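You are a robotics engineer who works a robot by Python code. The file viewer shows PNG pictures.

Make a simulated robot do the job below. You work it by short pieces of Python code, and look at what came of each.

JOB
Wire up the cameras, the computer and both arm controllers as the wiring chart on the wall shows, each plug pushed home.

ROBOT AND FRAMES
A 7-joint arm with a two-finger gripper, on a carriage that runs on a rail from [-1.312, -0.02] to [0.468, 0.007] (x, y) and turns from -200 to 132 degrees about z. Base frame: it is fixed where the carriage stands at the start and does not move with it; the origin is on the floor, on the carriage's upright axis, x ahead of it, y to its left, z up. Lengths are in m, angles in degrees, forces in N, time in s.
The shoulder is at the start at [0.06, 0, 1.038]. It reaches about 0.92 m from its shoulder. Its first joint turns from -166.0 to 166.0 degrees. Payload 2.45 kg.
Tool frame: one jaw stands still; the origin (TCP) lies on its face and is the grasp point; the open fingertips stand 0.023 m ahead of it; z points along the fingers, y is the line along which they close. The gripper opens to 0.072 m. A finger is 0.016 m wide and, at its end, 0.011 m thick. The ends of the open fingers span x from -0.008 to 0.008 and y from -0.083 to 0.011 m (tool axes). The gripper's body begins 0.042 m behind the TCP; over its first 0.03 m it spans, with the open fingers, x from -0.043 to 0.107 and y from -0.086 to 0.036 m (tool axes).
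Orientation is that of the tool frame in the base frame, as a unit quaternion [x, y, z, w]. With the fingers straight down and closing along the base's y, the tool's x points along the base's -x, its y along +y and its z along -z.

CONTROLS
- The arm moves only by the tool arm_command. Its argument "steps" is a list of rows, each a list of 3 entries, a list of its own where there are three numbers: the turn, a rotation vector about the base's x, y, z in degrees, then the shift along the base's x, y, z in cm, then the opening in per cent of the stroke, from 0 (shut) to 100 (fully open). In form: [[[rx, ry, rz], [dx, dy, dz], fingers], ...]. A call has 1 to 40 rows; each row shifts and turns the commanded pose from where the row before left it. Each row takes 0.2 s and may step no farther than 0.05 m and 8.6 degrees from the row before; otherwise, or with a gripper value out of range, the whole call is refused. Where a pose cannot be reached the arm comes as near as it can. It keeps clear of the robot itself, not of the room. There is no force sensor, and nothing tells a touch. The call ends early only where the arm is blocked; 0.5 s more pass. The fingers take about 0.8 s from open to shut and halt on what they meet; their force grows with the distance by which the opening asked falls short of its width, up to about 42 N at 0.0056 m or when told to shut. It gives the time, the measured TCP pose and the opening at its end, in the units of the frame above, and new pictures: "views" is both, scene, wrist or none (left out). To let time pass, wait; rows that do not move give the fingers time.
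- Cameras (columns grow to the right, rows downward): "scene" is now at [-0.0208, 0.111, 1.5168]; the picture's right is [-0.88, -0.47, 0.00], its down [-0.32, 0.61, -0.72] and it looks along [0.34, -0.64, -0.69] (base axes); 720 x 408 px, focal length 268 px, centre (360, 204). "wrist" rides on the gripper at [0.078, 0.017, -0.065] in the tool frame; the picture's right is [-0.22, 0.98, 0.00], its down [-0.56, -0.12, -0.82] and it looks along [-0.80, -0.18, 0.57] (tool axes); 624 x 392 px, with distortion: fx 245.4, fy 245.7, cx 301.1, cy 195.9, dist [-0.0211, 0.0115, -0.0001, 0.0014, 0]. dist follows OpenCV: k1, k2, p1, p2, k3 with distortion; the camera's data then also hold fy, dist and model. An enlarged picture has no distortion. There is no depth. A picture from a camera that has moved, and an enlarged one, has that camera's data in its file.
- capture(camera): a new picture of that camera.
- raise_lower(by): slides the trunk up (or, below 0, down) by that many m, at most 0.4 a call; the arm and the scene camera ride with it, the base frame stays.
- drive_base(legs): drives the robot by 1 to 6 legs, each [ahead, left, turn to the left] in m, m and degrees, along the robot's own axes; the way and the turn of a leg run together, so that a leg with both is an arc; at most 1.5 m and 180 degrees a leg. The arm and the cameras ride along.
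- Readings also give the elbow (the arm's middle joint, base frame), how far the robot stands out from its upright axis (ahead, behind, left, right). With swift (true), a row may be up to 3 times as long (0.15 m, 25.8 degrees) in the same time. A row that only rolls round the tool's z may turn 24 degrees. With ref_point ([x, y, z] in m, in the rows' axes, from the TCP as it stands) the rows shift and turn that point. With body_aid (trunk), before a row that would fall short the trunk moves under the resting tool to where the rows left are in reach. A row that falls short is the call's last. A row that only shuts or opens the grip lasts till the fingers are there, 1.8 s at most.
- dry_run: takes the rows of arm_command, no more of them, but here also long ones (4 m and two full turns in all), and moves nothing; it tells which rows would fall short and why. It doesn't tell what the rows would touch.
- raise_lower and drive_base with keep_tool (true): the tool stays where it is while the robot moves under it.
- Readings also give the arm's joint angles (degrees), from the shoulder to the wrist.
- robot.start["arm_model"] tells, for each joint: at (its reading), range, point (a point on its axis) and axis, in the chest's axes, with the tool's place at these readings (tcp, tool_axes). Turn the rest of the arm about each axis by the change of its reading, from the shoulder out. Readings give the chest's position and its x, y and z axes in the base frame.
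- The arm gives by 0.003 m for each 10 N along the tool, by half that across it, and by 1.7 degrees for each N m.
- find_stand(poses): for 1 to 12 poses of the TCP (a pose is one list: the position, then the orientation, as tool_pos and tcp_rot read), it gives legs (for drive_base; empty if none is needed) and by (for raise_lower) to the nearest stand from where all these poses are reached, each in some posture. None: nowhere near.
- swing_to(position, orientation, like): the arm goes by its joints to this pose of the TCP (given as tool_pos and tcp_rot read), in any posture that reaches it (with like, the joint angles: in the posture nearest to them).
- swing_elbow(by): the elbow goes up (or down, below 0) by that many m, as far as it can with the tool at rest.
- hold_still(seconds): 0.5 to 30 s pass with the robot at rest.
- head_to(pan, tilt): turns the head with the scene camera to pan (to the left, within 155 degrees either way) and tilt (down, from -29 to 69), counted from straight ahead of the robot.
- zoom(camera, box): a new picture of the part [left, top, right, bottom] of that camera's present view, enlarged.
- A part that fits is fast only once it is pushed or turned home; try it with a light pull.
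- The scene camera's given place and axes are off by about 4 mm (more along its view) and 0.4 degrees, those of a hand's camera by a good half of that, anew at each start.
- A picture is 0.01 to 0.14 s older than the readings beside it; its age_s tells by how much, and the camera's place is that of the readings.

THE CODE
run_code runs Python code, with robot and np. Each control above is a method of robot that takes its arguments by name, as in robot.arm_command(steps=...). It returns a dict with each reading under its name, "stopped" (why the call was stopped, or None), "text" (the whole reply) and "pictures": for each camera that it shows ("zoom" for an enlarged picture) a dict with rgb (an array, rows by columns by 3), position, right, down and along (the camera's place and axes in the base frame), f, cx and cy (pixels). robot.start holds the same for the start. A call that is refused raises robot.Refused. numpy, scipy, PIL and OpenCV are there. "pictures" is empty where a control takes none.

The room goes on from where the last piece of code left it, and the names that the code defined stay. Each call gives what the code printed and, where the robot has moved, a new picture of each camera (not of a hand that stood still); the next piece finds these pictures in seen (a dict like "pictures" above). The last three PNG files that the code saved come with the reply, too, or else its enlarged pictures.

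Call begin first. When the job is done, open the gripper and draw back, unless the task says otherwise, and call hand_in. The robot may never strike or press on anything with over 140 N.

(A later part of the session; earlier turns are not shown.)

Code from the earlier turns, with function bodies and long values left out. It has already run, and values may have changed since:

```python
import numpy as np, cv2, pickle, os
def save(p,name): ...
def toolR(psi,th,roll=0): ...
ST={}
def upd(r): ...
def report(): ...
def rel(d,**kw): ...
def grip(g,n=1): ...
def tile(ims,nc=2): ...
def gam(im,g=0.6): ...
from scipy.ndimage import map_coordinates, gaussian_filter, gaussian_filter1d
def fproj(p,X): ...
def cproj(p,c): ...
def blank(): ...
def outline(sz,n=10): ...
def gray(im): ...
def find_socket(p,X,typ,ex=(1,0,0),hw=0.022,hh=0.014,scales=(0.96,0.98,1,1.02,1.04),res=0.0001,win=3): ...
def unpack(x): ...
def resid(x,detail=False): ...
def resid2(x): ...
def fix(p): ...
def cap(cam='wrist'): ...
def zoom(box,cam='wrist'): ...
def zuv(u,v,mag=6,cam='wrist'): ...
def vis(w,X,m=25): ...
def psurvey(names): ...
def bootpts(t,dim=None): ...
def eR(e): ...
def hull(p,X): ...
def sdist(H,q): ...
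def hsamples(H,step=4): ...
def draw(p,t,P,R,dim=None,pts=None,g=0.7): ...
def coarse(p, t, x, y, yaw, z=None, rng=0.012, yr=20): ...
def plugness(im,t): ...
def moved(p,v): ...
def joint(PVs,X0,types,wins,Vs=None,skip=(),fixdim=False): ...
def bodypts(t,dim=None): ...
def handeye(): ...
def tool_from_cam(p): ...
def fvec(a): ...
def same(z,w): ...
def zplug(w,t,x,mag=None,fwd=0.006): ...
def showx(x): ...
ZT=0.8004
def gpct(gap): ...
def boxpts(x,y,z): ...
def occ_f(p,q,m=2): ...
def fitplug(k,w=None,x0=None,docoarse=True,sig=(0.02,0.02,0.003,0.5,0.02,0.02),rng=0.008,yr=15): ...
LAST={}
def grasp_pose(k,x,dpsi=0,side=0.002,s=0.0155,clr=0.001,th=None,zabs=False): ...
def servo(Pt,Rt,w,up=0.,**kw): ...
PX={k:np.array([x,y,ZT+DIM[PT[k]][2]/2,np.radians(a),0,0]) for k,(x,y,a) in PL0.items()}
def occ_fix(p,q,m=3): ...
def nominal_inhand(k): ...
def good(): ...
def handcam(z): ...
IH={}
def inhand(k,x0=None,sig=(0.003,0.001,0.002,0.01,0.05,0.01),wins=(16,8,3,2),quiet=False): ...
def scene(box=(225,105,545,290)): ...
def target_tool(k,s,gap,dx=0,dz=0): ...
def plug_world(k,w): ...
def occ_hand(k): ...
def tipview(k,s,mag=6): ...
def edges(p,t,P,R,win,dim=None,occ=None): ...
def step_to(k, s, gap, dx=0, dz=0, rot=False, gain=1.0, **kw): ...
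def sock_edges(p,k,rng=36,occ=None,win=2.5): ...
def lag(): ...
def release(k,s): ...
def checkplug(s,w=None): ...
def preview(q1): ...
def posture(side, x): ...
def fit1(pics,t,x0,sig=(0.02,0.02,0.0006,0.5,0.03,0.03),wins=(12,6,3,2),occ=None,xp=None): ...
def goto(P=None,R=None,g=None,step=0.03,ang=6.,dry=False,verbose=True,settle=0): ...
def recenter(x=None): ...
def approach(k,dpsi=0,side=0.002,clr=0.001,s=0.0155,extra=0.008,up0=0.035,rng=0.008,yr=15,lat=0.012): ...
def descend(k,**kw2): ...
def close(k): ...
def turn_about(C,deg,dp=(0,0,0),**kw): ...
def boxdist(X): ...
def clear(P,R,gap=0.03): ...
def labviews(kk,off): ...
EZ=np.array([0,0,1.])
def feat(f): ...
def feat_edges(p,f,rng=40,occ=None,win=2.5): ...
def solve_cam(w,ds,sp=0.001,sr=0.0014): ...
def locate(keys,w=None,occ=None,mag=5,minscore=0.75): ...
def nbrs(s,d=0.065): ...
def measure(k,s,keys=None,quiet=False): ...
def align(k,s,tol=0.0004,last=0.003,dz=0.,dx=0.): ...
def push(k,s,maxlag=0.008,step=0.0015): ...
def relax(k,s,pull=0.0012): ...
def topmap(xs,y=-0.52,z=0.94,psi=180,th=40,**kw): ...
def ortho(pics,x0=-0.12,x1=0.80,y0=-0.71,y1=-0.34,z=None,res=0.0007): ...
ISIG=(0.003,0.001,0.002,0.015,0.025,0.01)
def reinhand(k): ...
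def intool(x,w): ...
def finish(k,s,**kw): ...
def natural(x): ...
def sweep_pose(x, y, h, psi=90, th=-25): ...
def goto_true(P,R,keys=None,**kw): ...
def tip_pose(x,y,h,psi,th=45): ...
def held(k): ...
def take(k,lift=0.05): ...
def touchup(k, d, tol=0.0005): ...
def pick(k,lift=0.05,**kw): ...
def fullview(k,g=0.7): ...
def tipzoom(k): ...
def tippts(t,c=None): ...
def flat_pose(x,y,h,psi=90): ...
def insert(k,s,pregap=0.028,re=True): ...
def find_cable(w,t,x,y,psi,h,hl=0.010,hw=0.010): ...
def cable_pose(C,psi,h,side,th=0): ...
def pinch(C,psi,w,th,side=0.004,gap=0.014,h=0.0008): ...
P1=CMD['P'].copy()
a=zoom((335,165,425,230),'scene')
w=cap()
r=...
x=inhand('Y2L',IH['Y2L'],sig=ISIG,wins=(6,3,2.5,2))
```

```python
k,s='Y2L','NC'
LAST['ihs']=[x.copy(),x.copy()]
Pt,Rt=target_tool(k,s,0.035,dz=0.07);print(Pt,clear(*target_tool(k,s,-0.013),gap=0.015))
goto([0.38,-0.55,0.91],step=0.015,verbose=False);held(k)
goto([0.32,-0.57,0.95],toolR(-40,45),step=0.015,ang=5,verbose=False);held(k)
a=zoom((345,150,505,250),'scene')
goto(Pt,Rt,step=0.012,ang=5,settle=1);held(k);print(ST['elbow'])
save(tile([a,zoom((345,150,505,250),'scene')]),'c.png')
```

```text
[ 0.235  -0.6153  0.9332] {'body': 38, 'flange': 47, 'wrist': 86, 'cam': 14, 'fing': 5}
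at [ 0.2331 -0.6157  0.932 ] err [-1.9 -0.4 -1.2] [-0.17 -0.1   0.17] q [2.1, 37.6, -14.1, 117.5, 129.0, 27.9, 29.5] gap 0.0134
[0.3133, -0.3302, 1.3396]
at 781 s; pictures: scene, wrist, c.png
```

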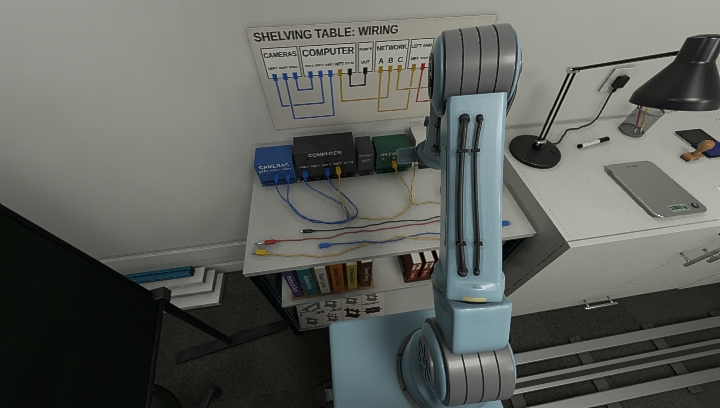

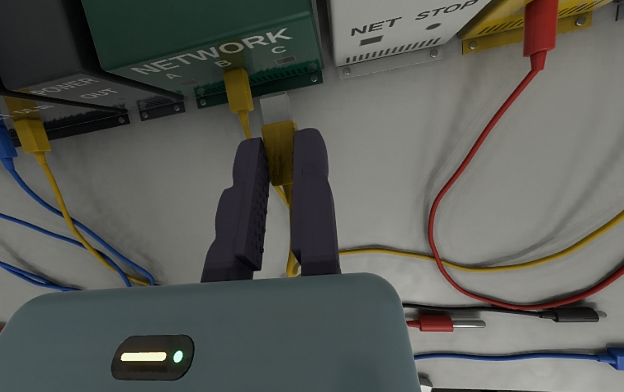

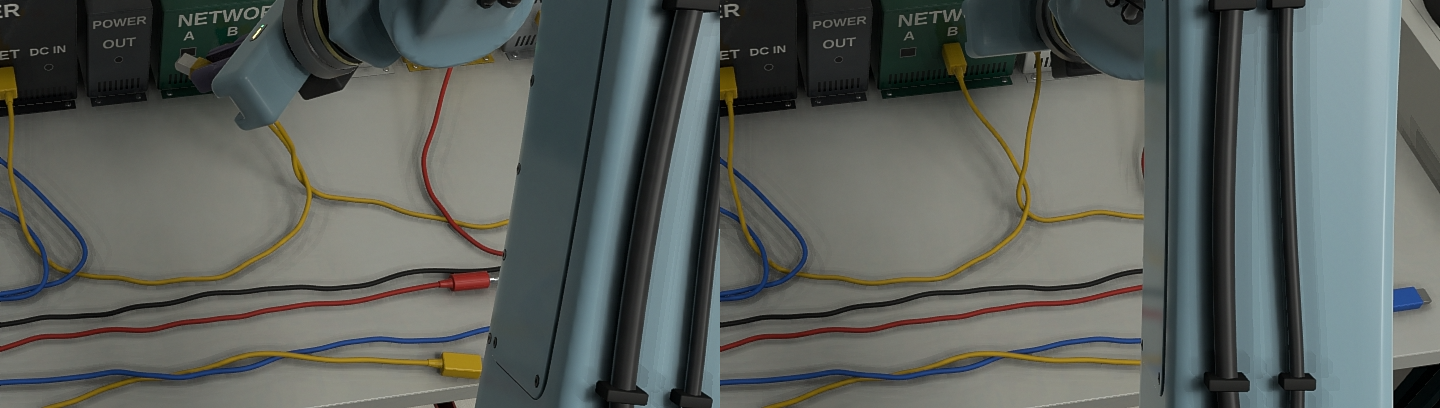

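```python
print(insert(k,s))
save(scene(),'b.png')
```

```text
at [ 0.2362 -0.6235  0.8653] err [ 1.1 -1.2 -1.9] [-0.14 -0.25 -0.21] q [-0.3, 47.1, -17.0, 116.1, 135.1, 36.4, 21.9] gap 0.0134
in hand [ 27.09   8.27 -16.72] [ 0.1  -2.23 -0.13] (0.25, 120)
use [ 27.08   8.24 -16.78] [ 0.04 -2.07 -0.13]
tip [-3.82 29.14  2.  ] ang [-0.1 -0.2  0.1] lag [-3.8  1.1 -2.2] sNC,lNC,lNB e0.21 sdz0.15
tip [ 0.62 19.89  0.12] ang [-0.1 -0.2  0.1] lag [-3.2  1.1 -2.2] sNC,lNC,lNB,sLN e0.19 sdz0.07
tip [-1.1   8.65 -0.06] ang [ 0.4  0.4 -0.3] lag [-4.4  1.6 -1.9] sNC,lNC,lNB,sLN,lLN e0.26 sdz0.06
tip [ 0.96  4.09 -0.07] ang [ 0.4  0.4 -0.3] lag [-3.5  1.7 -2. ] sNC,lNC,lNB,sLN,lLN e0.26 sdz0.06
tip [-0.23  3.08 -0.07] ang [ 0.4  0.5 -0.3] lag [-4.   1.7 -2. ] sNC,lNC,lNB,sLN,lLN e0.20 sdz0.06
tip [-0.53 -0.01 -0.11] ang [ 0.4  0.4 -0.3] lag [-4.4  1.4 -2.1] lNC,lNB,sLN,lLN e0.22 sdz0.06
tip [-0.03 -2.22 -0.39] ang [ 0.4  0.5 -0.4] lag [-3.8  0.7 -2.4] lNC,lNB,sLN,lLN e0.21 sdz0.06
tip [ 0.09 -2.78 -0.4 ] ang [ 0.4  0.4 -0.3] lag [-3.8  1.7 -2.3] lNC,lNB,sLN,lLN e0.28 sdz0.07
tip [ 0.18 -3.87 -0.38] ang [ 0.3  0.6 -0.3] lag [-3.7  2.  -2. ] lNB,sLN,lLN e0.23 sdz0.08
tip [ 0.19 -7.08 -0.4 ] ang [ 0.4  0.6 -0.3] lag [-3.9  2.6 -2. ] lNB,sLN,lLN e0.29 sdz0.09
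tip [ 0.22 -7.82 -0.4 ] ang [ 0.5  0.8 -0.4] lag [-3.9  4.3 -1.8] lNB,sLN,lLN e0.22 sdz0.09
tip [ 0.2  -8.99 -0.37] ang [ 0.5  0.8 -0.4] lag [-4.1  5.4 -1.6] lNB,sLN,lLN e0.39 sdz0.10
tip [  0.12 -11.58  -0.36] ang [ 0.5  0.7 -0.3] lag [-4.1  4.6 -1.5] lNB,sLN,lLN e0.35 sdz0.11
tip [  0.08 -13.36  -0.36] ang [ 0.5  0.7 -0.3] lag [-4.1  4.3 -1.5] lNB,sLN,lLN e0.31 sdz0.12
tip [  0.08 -13.38  -0.41] ang [ 0.5  0.8 -0.3] lag [-4.   5.8 -1.5] lNB,sLN,lLN e0.30 sdz0.12
home
tip [  0.07 -13.42  -0.28] ang [ 0.4  0.4 -0.5] lag [-3.9  0.6 -2.1] lNB,sLN,lLN e0.37 sdz0.12
holds a light pull
NC Y2L shoulder x,gap,z [ 0.08 -0.33  0.04] [-0.3  0.  -0.3] (0.19, 189) 4
True
at 795 s; pictures: scene, wrist, a.png, b.png
```

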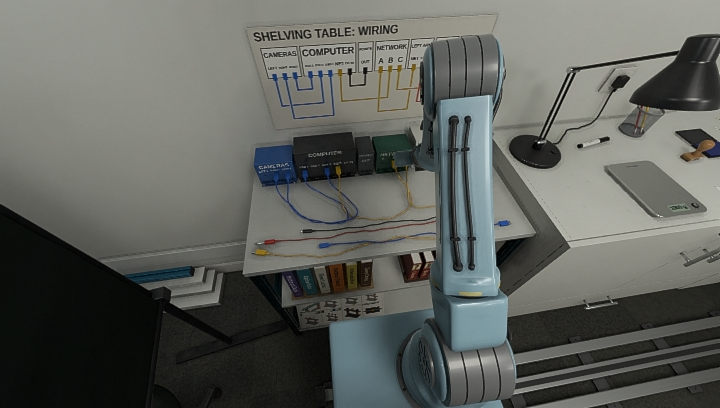

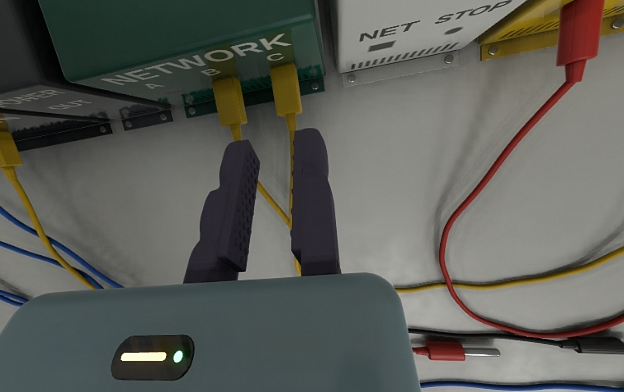

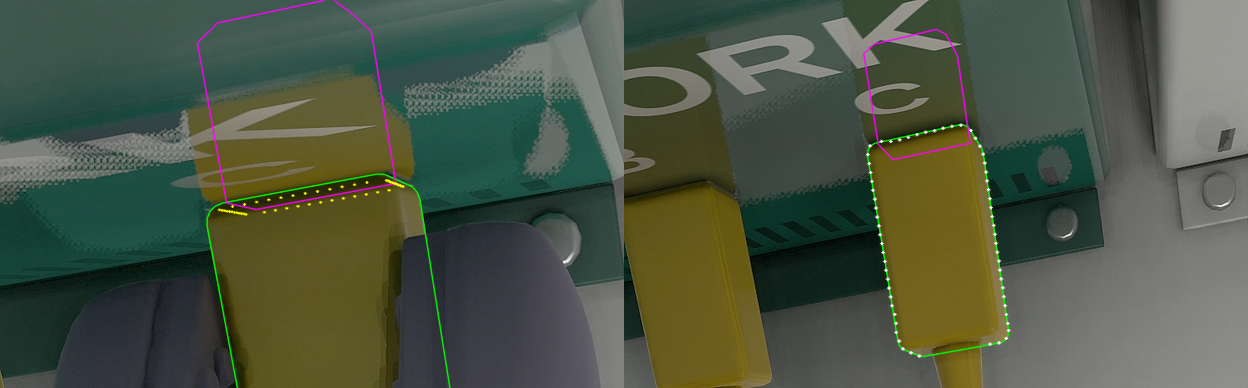

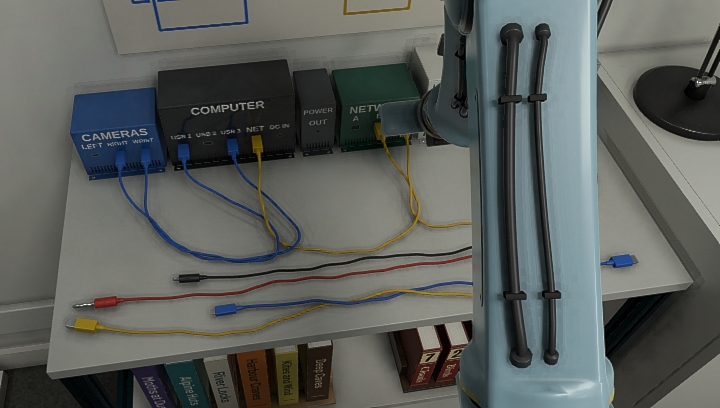

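```python
goto([0.30,-0.55,0.98],verbose=False)
posture('L',0.5);recenter()
k='KL';x=PX[k].copy();x[2]=ZT+0.006
Pg,Rg=grasp_pose(k,x)
goto(Pg+[0,0,0.08]+Rg[:,1]*0.012,Rg,g=45,step=0.04,ang=8,verbose=False)
goto(Pg+[0,0,0.035]+Rg[:,1]*0.012-fvec(x[3])*0.008,Rg,settle=2)
w=cap();save(gam(w,0.7),'b.png')
x=fitplug(k,w=w,x0=x,rng=0.008,yr=15,sig=(0.02,0.02,0.002,0.5,0.05,0.05));print(showx(x),LAST['e']);save(LAST['im'],'a.png')
```

```text
at [ 0.4979 -0.4594  1.0594] err [-2.1  0.6 -0.6] [ 0.03  0.09 -0.11] q [0.2, 17.5, 10.8, 118.8, 30.4, 54.9, 52.9] gap 0.0197
elbow [0.3405, -0.2105, 1.4114] [0.2, 17.5, 10.8, 118.9, 30.5, 54.9, 52.9]
at [ 0.5774 -0.4851  0.8582] err [1.4 0.5 0.2] [ 0.26 -0.03  0.01] q [5.0, 50.5, 26.7, 117.7, 70.2, 28.4, 19.4] gap 0.0324
[ 0.6099 -0.4642  0.8074] [-3.6  0.5 29.8] (0.52, 93)
at 803 s; pictures: scene, wrist, b.png, a.png
```

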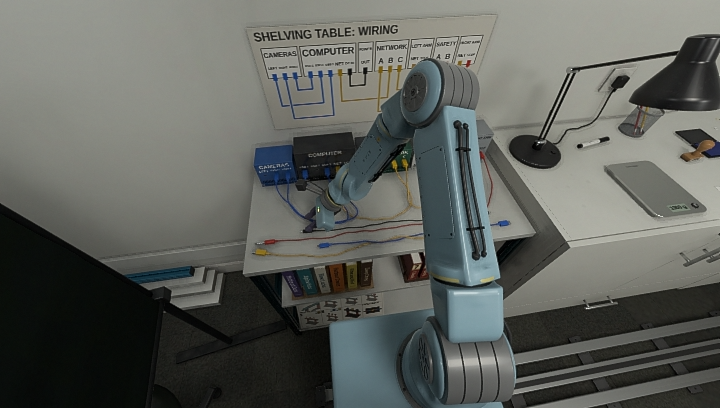

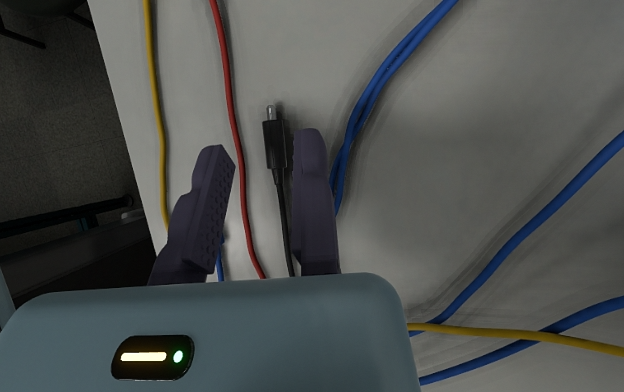

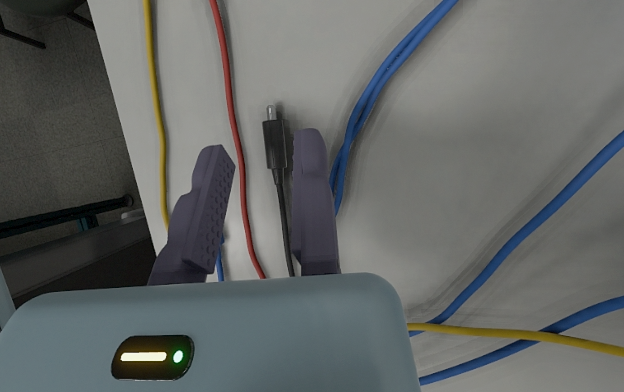

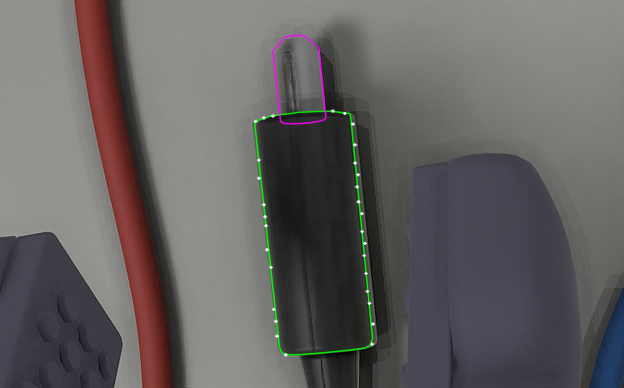

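```python
EMAX=[0.45]
def good():
    e,n=LAST['e']
    if not(n>40 and e<EMAX[0]): save(LAST['im'],'a.png');raise RuntimeError(f'bad fit {e} {n}')
EMAX[0]=1.0
x=approach('KL',side=0.002,clr=0.0008,s=0.015,extra=0.005,up0=0.03)
a=LAST['im']
save(tile([gam(a,0.6),gam(zplug(LAST['w'],'d',x),0.4)]),'a.png')
```

```text
at [ 0.5757 -0.4812  0.8528] err [ 0.6  0.9 -1. ] [0.07 0.08 0.18] q [7.9, 51.6, 30.7, 119.9, 81.2, 23.2, 12.5] gap 0.0302
[ 0.6109 -0.4639  0.8083] [-3.1  1.3 25.4] (0.24, 160)
[ 0.611  -0.4662  0.8085] [-8.6  1.3 24.6] (0.82, 81)
at 804 s; pictures: scene, wrist, a.png
```

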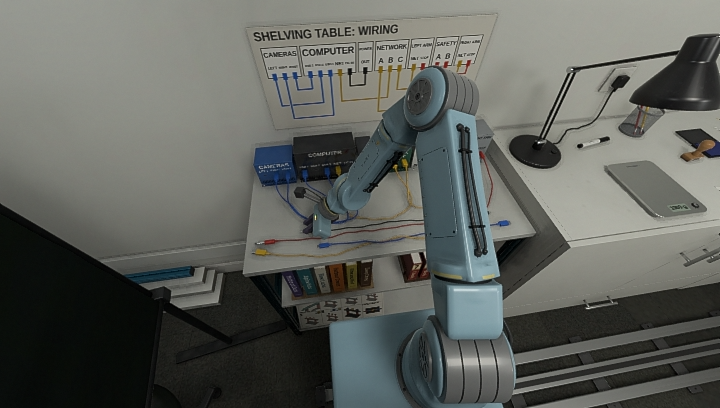

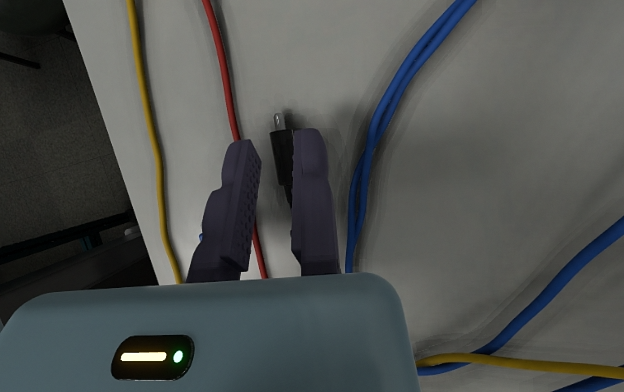

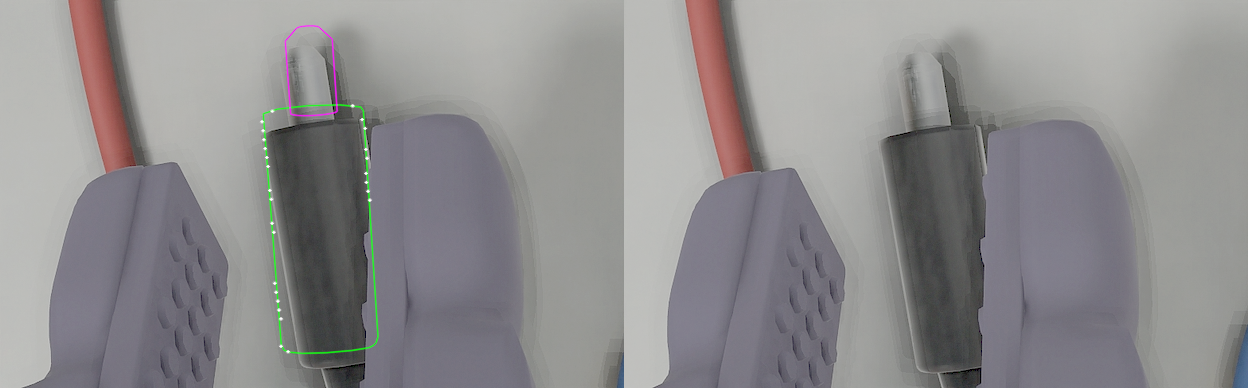

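```python
src='''
_edges0=globals().get('_edges0',edges)
def dprep(p):
    if '_dg' not in p:
        I=gaussian_filter(p['rgb'].astype(np.float32).mean(2),0.9);p['_dg']=-40*np.log(I+4)
    return p['_dg']
def dsamples(p,t,P,R,dim,occ,step=3):
    Hh,Ww=p['rgb'].shape[:2];H=hull(p,bodypts(t,dim)@R.T+P);q,n=hsamples(H,step)
    ok=sdist(hull(p,bootpts(t,dim)@R.T+P),q)>1
    ok&=(q[:,0]>3)&(q[:,0]<Ww-4)&(q[:,1]>3)&(q[:,1]<Hh-4)
    if occ is not None: ok&=~occ(p,q)
    return q[ok],n[ok]
def edges(p,t,P,R,win,dim=None,occ=None):
    if t!='d': return _edges0(p,t,P,R,win,dim,occ)
    g=dprep(p);q,n=dsamples(p,t,P,R,dim,occ);s=np.arange(-win-0.5,win+0.51,0.5)
    L=q[:,None]+s[None,:,None]*n[:,None];v=map_coordinates(g,[L[...,1],L[...,0]],order=1,mode='nearest')
    d=-np.gradient(v,axis=1)*2;k=d.argmax(1);i=np.arange(len(q));ok=(k>0)&(k<len(s)-1)&(d[i,k]>2.0);k=np.clip(k,1,len(s)-2)
    off=s[k]+0.25*(d[i,k-1]-d[i,k+1])/(d[i,k-1]-2*d[i,k]+d[i,k+1]-1e-9)
    # the log picture puts the edge about 0.6 px toward the dark side
    return (q+(np.clip(off,-win,win)+0.5)[:,None]*n)[ok]
def dsnap(p,x,occ,rng=0.004,yaws=(-3,0,3)):
    g=dprep(p);gy,gx=np.gradient(g);best=None
    for a in yaws:
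        y=np.array(x,float);y[3]+=np.radians(a);R=eR(y[3:]);c0=y[:3]-eR(x[3:])[:,0]*0.014;y[:3]=c0+R[:,0]*0.014
        q,n=dsamples(p,'d',y[:3],R,None,occ,4);u0=fproj(p,c0)[0];Ja=(fproj(p,c0+R[:,0]*0.001)[0]-u0);lat=np.cross(EZ,R[:,0]);Jb=(fproj(p,c0+lat*0.001)[0]-u0)
        gr=np.arange(-rng,rng+1e-6,0.00015)*1000;A,B=np.meshgrid(gr,gr);D=A.ravel()[:,None]*Ja+B.ravel()[:,None]*Jb
        L=q[None]+D[:,None];co=[L[...,1],L[...,0]]
        e=-(map_coordinates(gx,co,order=1)*n[:,0]+map_coordinates(gy,co,order=1)*n[:,1]);sc=np.clip(e,-3,14).mean(1);j=sc.argmax()
        if best is None or sc[j]>best[0]: y[:3]+=R[:,0]*A.ravel()[j]/1000+lat*B.ravel()[j]/1000;best=(sc[j],y)
    return best[1]
_fit10=globals().get('_fit10',fit1)
def fit1(pics,t,x0,sig=(0.02,0.02,0.0006,0.5,0.03,0.03),wins=(12,6,3,2),occ=None,xp=None):
    if t!='d': return _fit10(pics,t,x0,sig,wins,occ,xp)
    tight=sig[3]<0.1
    x1=dsnap(pics[0],x0,occ,rng=0.004 if not tight else 0.002,yaws=(0,) if tight else (-3,0,3))
    return _fit10(pics,t,x1,sig,(5,3,2.5,2),occ,x0 if xp is None else xp)
'''
open('lib32.py','w').write(src);exec(src)
PX['KL']=np.array([0.6109,-0.4639,0.8075,np.radians(-3.1),0,0.4])
x=fitplug('KL',docoarse=False,sig=(0.02,0.02,0.002,0.5,0.03,0.03));print(showx(x),LAST['e'])
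z=zplug(LAST['w'],'d',x);print(z['rgb'][250,250:380:4].mean(1).round(0))
save(gam(LAST['im'],0.6),'a.png')
```

```text
[ 0.6094 -0.4654  0.8076] [-3.4  0.1 24.2] (0.1, 125)
[62. 61. 56. 51. 79. 37. 22. 19. 15. 11. 10. 12. 13. 10.  9. 10. 13. 16. 17. 17. 20. 17. 12. 13. 12.  7. 45. 47. 47. 46. 44. 47. 44.]
at 804 s; pictures: a.png
```

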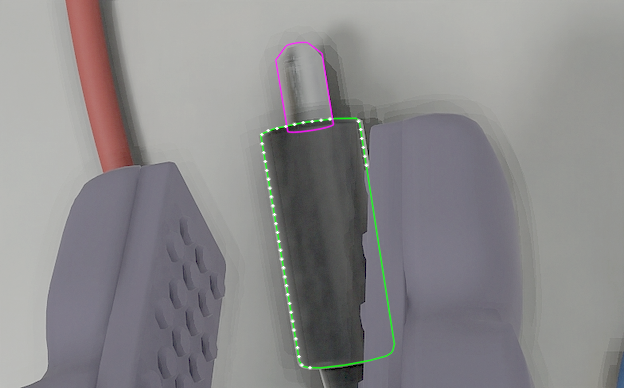

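```python
EMAX[0]=0.6
k='KL';LAST['kw']['clr']=0.0005
d=descend(k);touchup(k,d);a0=LAST['im']
a=take(k,0.02)
save(gam(tile([a0,LAST['im']]),0.6),'a.png');report()
```

```text
left to go (fwd,left,up) mm [-0.  -0.2 -1.7] [ 0.6093 -0.4626  0.8082] [-3.2  0.2 22.7] (0.07, 118) tcp z 0.826 0.8255
left [-0.1  0.1 -0.8]
left [-0.  -0.3 -0.4]
gap 0.0108
before grip [ 25.49   7.63 -16.69]
in hand [ 27.03   7.07 -15.42] [-0.1  -0.28 24.63] (0.31, 112)
in hand [ 26.99   6.95 -15.12] [ 0.01 -0.3  22.27] (0.24, 105)
in hand [ 26.95   6.9  -14.98] [-0.11 -0.25 21.66] (0.3, 113)
at [ 0.583  -0.469   0.8405] err [-1.7  1.5 -1.3] [-0.19 -0.11 -0.22] q [7.2, 53.4, 31.3, 121.3, 90.7, 21.8, 2.5] gap 0.0108
at 812 s; pictures: scene, wrist, a.png
```

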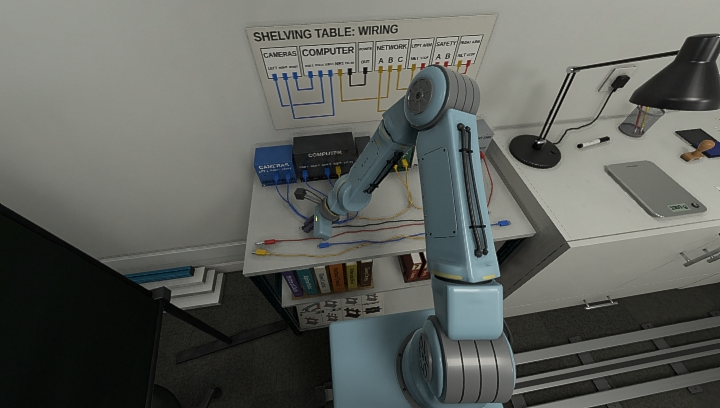

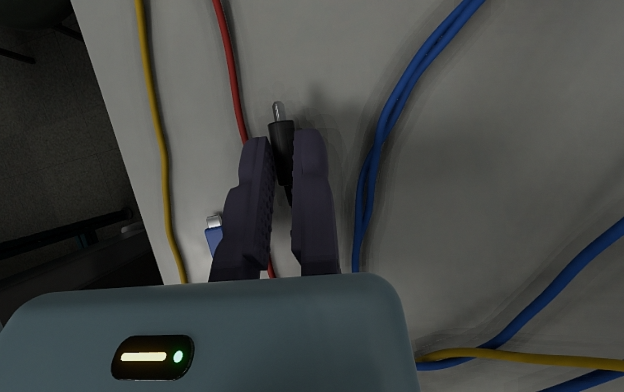

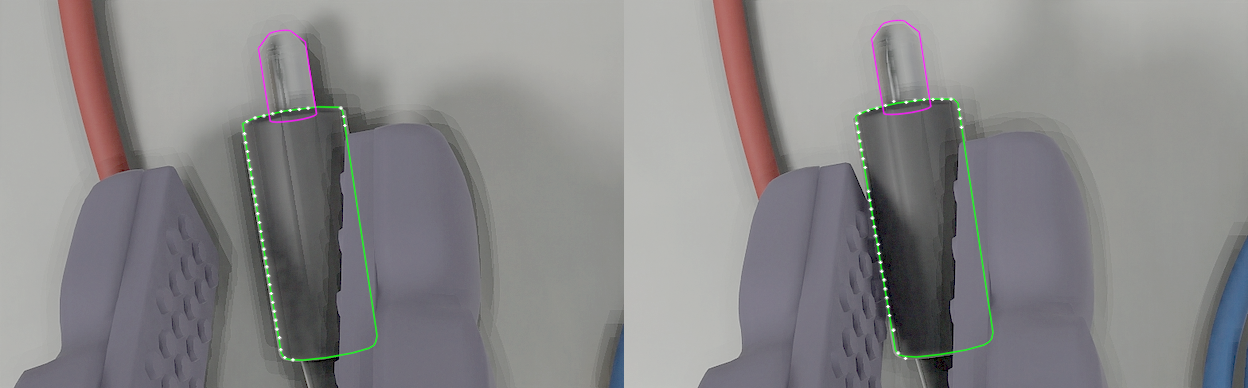

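```python
k,s='KL','DC'
print(clear(*target_tool(k,s,-0.0095),gap=0.012))
goto([0.575,-0.48,0.89],step=0.012,verbose=False);held(k)
goto([0.51,-0.56,0.92],toolR(-45,45),step=0.012,ang=5,verbose=False);held(k)
Pt,Rt=target_tool(k,s,0.035,dz=0.06);goto(Pt,Rt,step=0.012,ang=5,settle=1);held(k)
x=inhand(k,IH[k],sig=ISIG);LAST['ihs'].append(x);a=LAST['im']
Pt,Rt=target_tool(k,s,0.028,dz=0.004);goto(Pt,Rt,step=0.015,settle=1);held(k)
x=inhand(k,IH[k],sig=ISIG);LAST['ihs'].append(x)
o=measure(k,s)
save(gam(tile([a,LAST['im'],tipview(k,s,4)]),0.7),'a.png');save(scene(),'b.png')
```

```text
{'body': 39, 'flange': 48, 'wrist': 87, 'cam': 13, 'fing': 5}
at [ 0.4346 -0.6143  0.9181] err [ 0.2  1.4 -2.5] [ 0.04 -0.2  -0.11] q [-32.8, 41.5, -26.1, 118.7, 161.9, 24.6, 25.1] gap 0.0108
in hand [ 26.8    6.78 -14.28] [ 0.18 -0.29  8.56] (0.21, 108)
at [ 0.4348 -0.6244  0.8618] err [ 0.  -1.6 -2.1] [ 0.07 -0.22  0.37] q [-38.9, 53.0, -35.1, 116.4, 151.0, 33.6, 39.1] gap 0.0108
in hand [ 26.82   6.94 -14.24] [ 0.25 -0.39  0.64] (0.3, 109)
tip [-2.54 28.09  0.78] ang [0.3 0.  0.9] lag [-2.9  0.  -3.2] sDC,lDC,lCN e0.34 sdz0.14
at 819 s; pictures: scene, wrist, a.png, b.png
```

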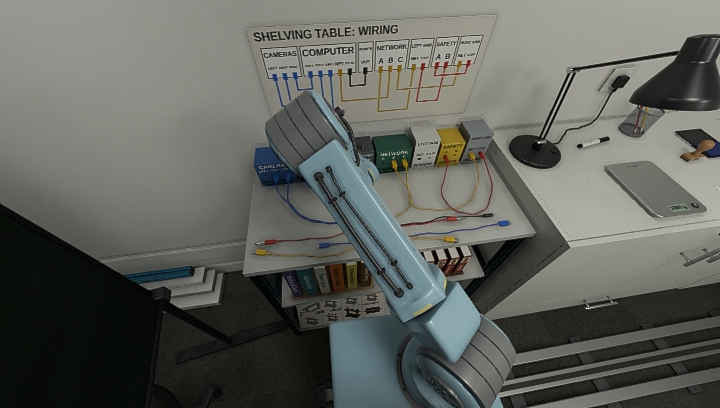

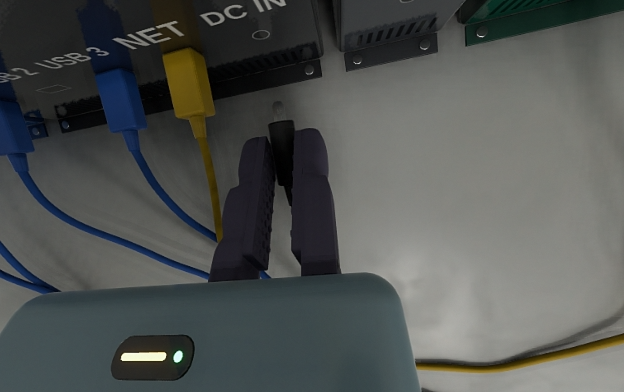

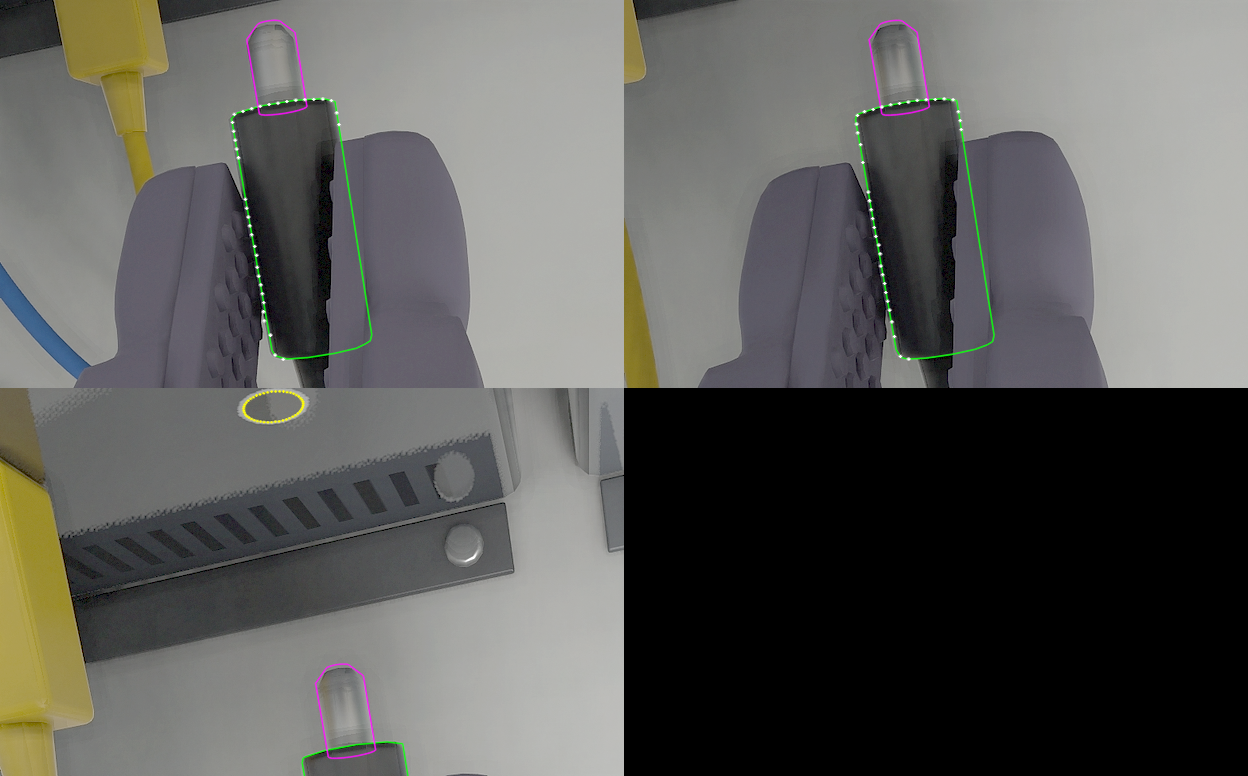

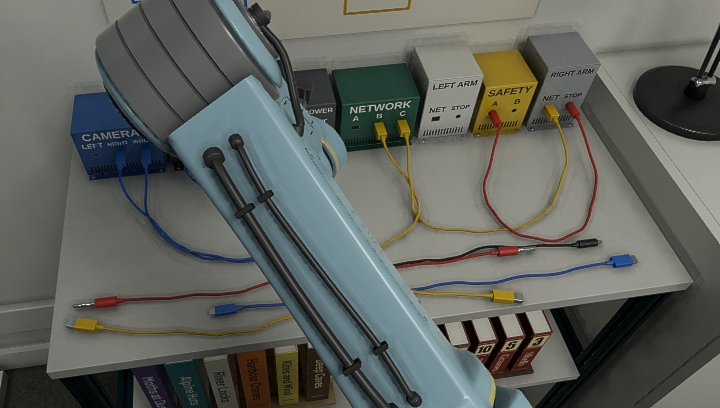

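```python
def along_ray(x,z):
    c=handcam(LAST['z'])['position'];x=x.copy();x[:3]=c+(x[:3]-c)*(z-c[2])/(x[2]-c[2]);return x
x=np.mean(LAST['ihs'][-2:],0);x=along_ray(x,-0.0151);x[3]=0;x[4]=np.radians(-0.3);IH[k]=x;print(x*1000)
print(insert(k,s,re=False))
save(scene(),'b.png')
```

```text
[ 26.9342   7.0472 -15.1      0.      -5.236   80.3399]
at [ 0.4341 -0.6225  0.8612] err [-0.3  0.2 -3.5] [ 0.06 -0.22  0.19] q [-40.1, 53.5, -36.8, 116.6, 149.0, 34.2, 41.6] gap 0.0108
tip [-2.81 28.49  0.73] ang [0.  0.1 4.8] lag [-2.9  0.4 -3.3] sDC,lDC,lCN e0.39 sdz0.14
tip [-0.83 19.82 -0.18] ang [0.  0.2 4.4] lag [-3.7  0.2 -3.3] sDC,lDC,lCN,sPO e0.32 sdz0.08
tip [-0.11  7.34  0.52] ang [ 0.  -0.3  4.8] lag [-3.8 -0.4 -3. ] sDC,lCN,sPO,lPO e0.34 sdz0.08
tip [ 0.57  5.19 -0.67] ang [ 0.  -0.3  4.8] lag [-3.3  0.8 -3.7] sDC,lDC,lCN,sPO,lPO e0.34 sdz0.06
tip [1.28 3.06 0.38] ang [ 0.  -0.3  4.8] lag [-2.2  0.9 -3.1] sDC,lDC,lCN,sPO,lPO e0.27 sdz0.06
tip [-0.06  2.22  0.36] ang [ 0.  -0.3  4.8] lag [-2.6  0.6 -2.8] sDC,lDC,lCN,sPO,lPO e0.27 sdz0.06
tip [-0.04  1.26  0.15] ang [ 0.  -0.4  4.8] lag [-2.6  1.6 -3. ] lDC,lCN,sPO,lPO e0.33 sdz0.06
tip [-0.11 -0.36 -0.11] ang [ 0.  -0.3  4.7] lag [-2.7  1.4 -3. ] lDC,lCN,sPO,lPO e0.24 sdz0.06
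tip [ 0.07 -1.16 -0.29] ang [ 0.1 -0.2  4.8] lag [-2.6  2.1 -3.2] lDC,lCN,sPO,lPO e0.24 sdz0.06
tip [ 0.06 -2.32 -0.3 ] ang [ 0.1 -0.3  4.8] lag [-2.6  2.5 -3.3] lDC,lCN,sPO,lPO e0.29 sdz0.07
tip [ 0.07 -3.03 -0.33] ang [ 0.1 -0.2  4.7] lag [-2.6  3.2 -2.9] lDC,lCN,sPO,lPO e0.31 sdz0.07
tip [ 0.08 -4.46 -0.32] ang [ 0.2 -0.2  4.8] lag [-2.7  4.5 -2.6] lDC,lCN,sPO,lPO e0.25 sdz0.07
tip [ 0.08 -5.12 -0.35] ang [ 0.3 -0.2  4.8] lag [-2.7  6.  -2.3] lDC,lCN,sPO,lPO e0.27 sdz0.07
tip [ 0.08 -7.73 -0.32] ang [ 0.3 -0.3  4.8] lag [-2.7  5.4 -2.1] lDC,lCN,lPO e0.15 sdz0.08
tip [ 0.08 -9.55 -0.37] ang [ 0.3 -0.3  4.8] lag [-2.7  5.1 -2. ] lDC,lCN,lPO e0.20 sdz0.09
tip [ 0.1  -9.98 -0.4 ] ang [ 0.3 -0.   4.8] lag [-2.7  6.  -1.8] lDC,lCN,sPO,lPO e0.22 sdz0.09
tip [  0.13 -10.01  -0.31] ang [ 0.3 -0.1  4.8] lag [-2.6  7.5 -1.7] lDC,lCN,sPO e0.31 sdz0.13
home
tip [  0.1  -10.09  -0.28] ang [ 0.1 -0.7  4.9] lag [-2.5 -0.5 -3.2] lDC,lCN,lPO e0.22 sdz0.09
holds a light pull
DC KL shoulder x,gap,z [ 0.01 -0.53 -0.  ] [ 0.3 -0.6  0.6] (0.18, 179) 4
True
at 835 s; pictures: scene, wrist, a.png, b.png
```

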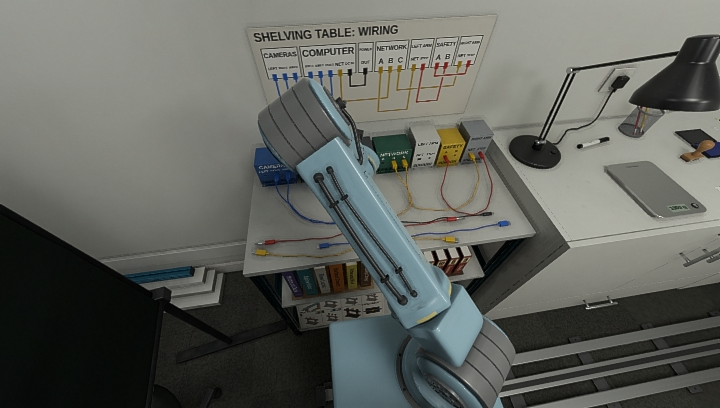

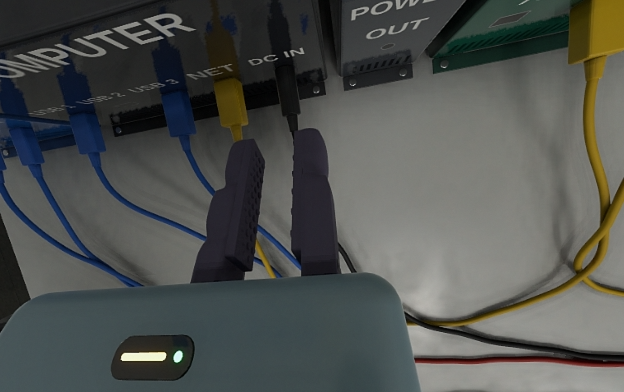

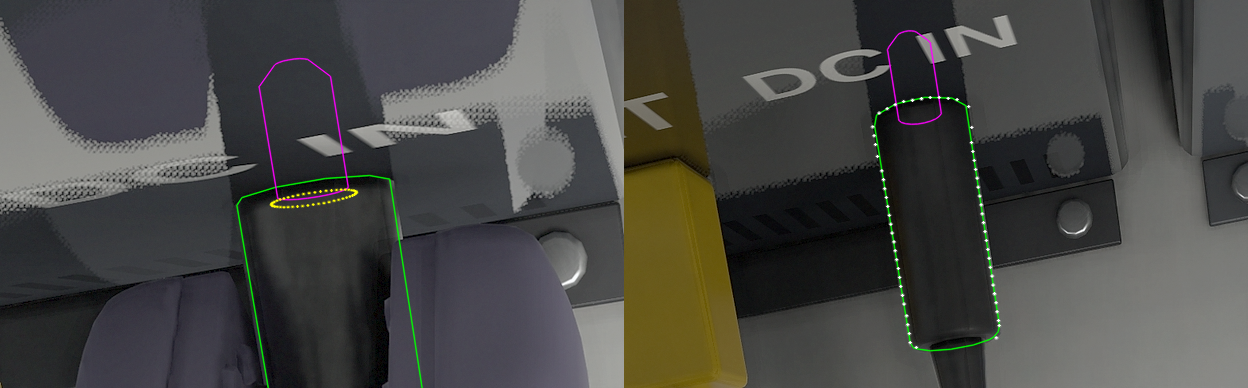

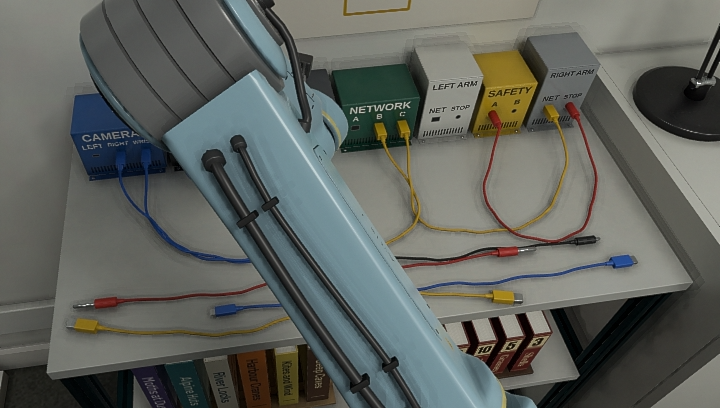

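```python
goto([0.42,-0.55,0.98],verbose=False);recenter()
posture('R',0.25)
ps=topmap([0.30,0.18,0.07],y=-0.455,z=0.92,psi=180,th=40)
save(ortho(ps,x0=-0.08,x1=0.42,y0=-0.58,y1=-0.34,res=0.0004),'a.png');save(gam(ps[-1],0.7),'b.png');report()
```

```text
elbow [0.4558, -0.2483, 1.3781] [-38.1, 29.0, -30.7, 130.6, 164.5, 24.1, 19.4]
swing [  2.  17.   7. 120. -64.  66. -74.] [ 0.191  -0.546   1.0093] [ 0.4326 -0.0652  1.4448]
at [ 0.2498 -0.4611  1.0595] err [-0.2 -1.1 -0.5] [-0.18  0.02 -0.18] q [1.1, 16.8, 5.1, 119.3, -63.4, 66.1, -74.0] gap 0.017
at [ 0.07   -0.4564  0.917 ] err [ 0.  -1.4 -3. ] [-0.15 -0.01 -0.07] q [13.1, 36.5, -8.6, 122.0, -89.7, 37.9, -45.7] gap 0.0287
at 849 s; pictures: scene, wrist, a.png, b.png
```

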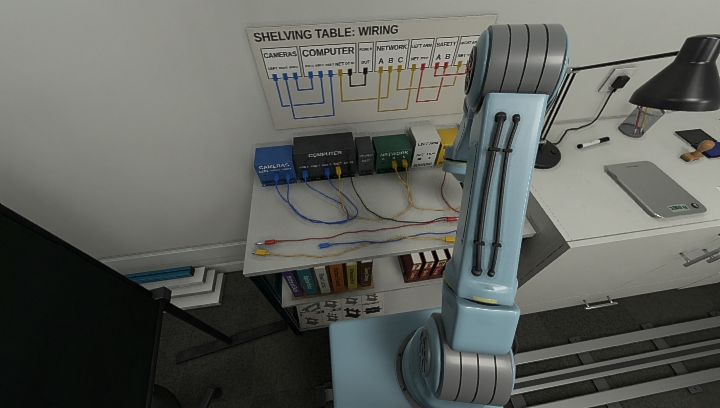

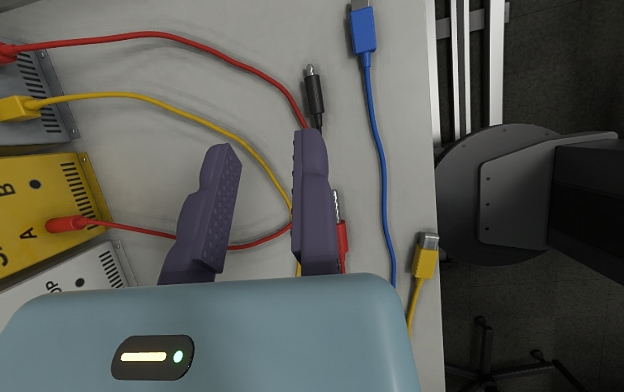

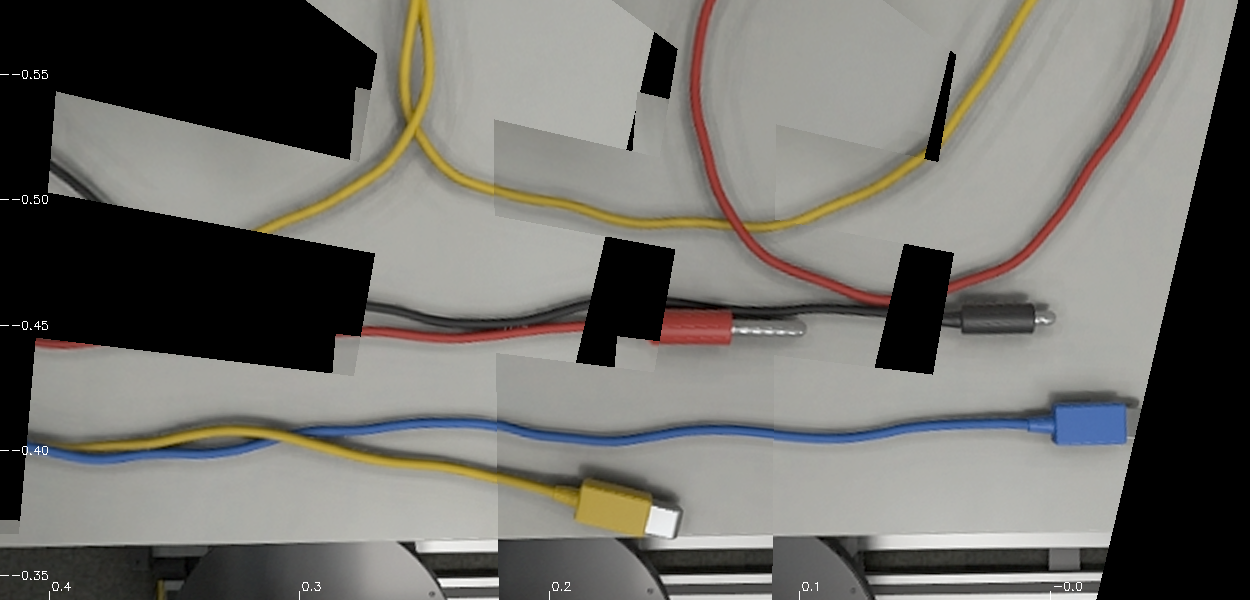

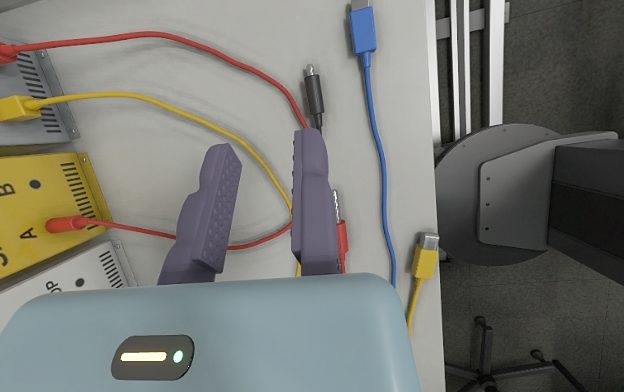

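```python
k='KR';PX[k]=np.array([0.0065,-0.4527,0.8068,np.pi,0,0])
x=approach(k,side=0.0025,clr=0.0008,s=0.0145,extra=0.0022,up0=0.03)
print(clear(*grasp_pose(k,x,**LAST['kw']),gap=0.02))
save(gam(LAST['im'],0.6),'a.png')
```

```text
at [ 0.0385 -0.4323  0.8506] err [-1.1 -0.1 -2.6] [ 0.32 -0.08 -0.13] q [13.7, 46.9, -12.2, 123.9, -113.1, 39.0, -20.9] gap 0.0287
[ 0.0096 -0.4512  0.8079] [180.5  -0.7   3.8] (0.09, 195)
[ 0.0095 -0.4526  0.8082] [180.6  -0.7   2.7] (0.06, 114)
{'body': 147, 'flange': 158, 'wrist': 173, 'cam': 112, 'fing': 113}
at 851 s; pictures: scene, wrist, a.png
```

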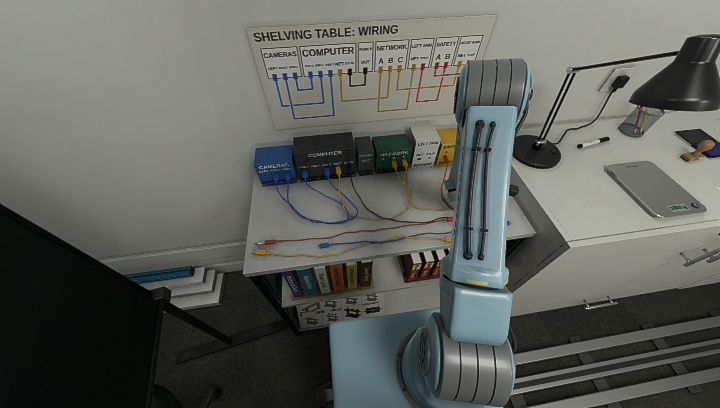

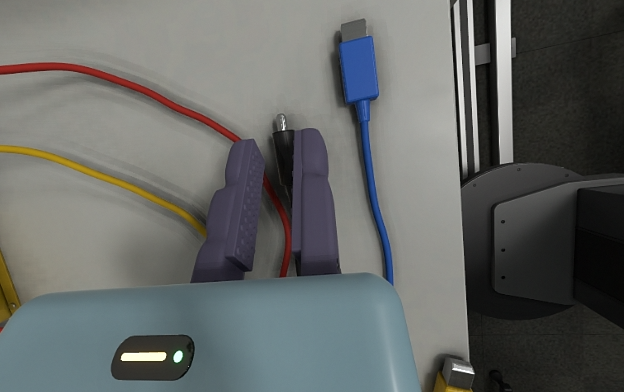

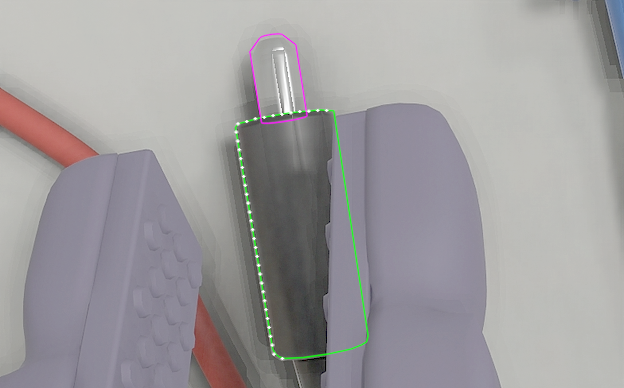

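```python
kw=dict(LAST['kw']);kw['s']=0.0005
Pg,Rg=grasp_pose(k,PX[k],**kw);servo(Pg,Rg,LAST['w'],up=0.012)
w=cap();servo(Pg,Rg,w,up=0.0005,step=0.004);a=gam(zuv(270,160,4),0.6)
rel([0.004,0.006,0],step=0.003,verbose=False);rel([0.009,0.002,0],step=0.003,settle=2)
b=gam(zuv(270,160,4),0.6)
x0=PX[k].copy();x0[1]+=0.005
x=fitplug(k,x0=x0,docoarse=False,sig=(0.02,0.02,0.002,0.5,0.01,0.01));print(showx(x),LAST['e'])
save(tile([a,b,gam(LAST['im'],0.6)]),'a.png')
```

```text
at [ 0.0341 -0.4362  0.8252] err [-0.3 -0.1 -1.2] [-0.16  0.45  0.31] q [14.8, 50.7, -11.5, 122.3, -117.4, 39.6, -16.4] gap 0.0172
[ 0.0102 -0.4472  0.8082] [175.5  -0.7   3.2] (0.14, 133)
at 855 s; pictures: scene, wrist, a.png
```

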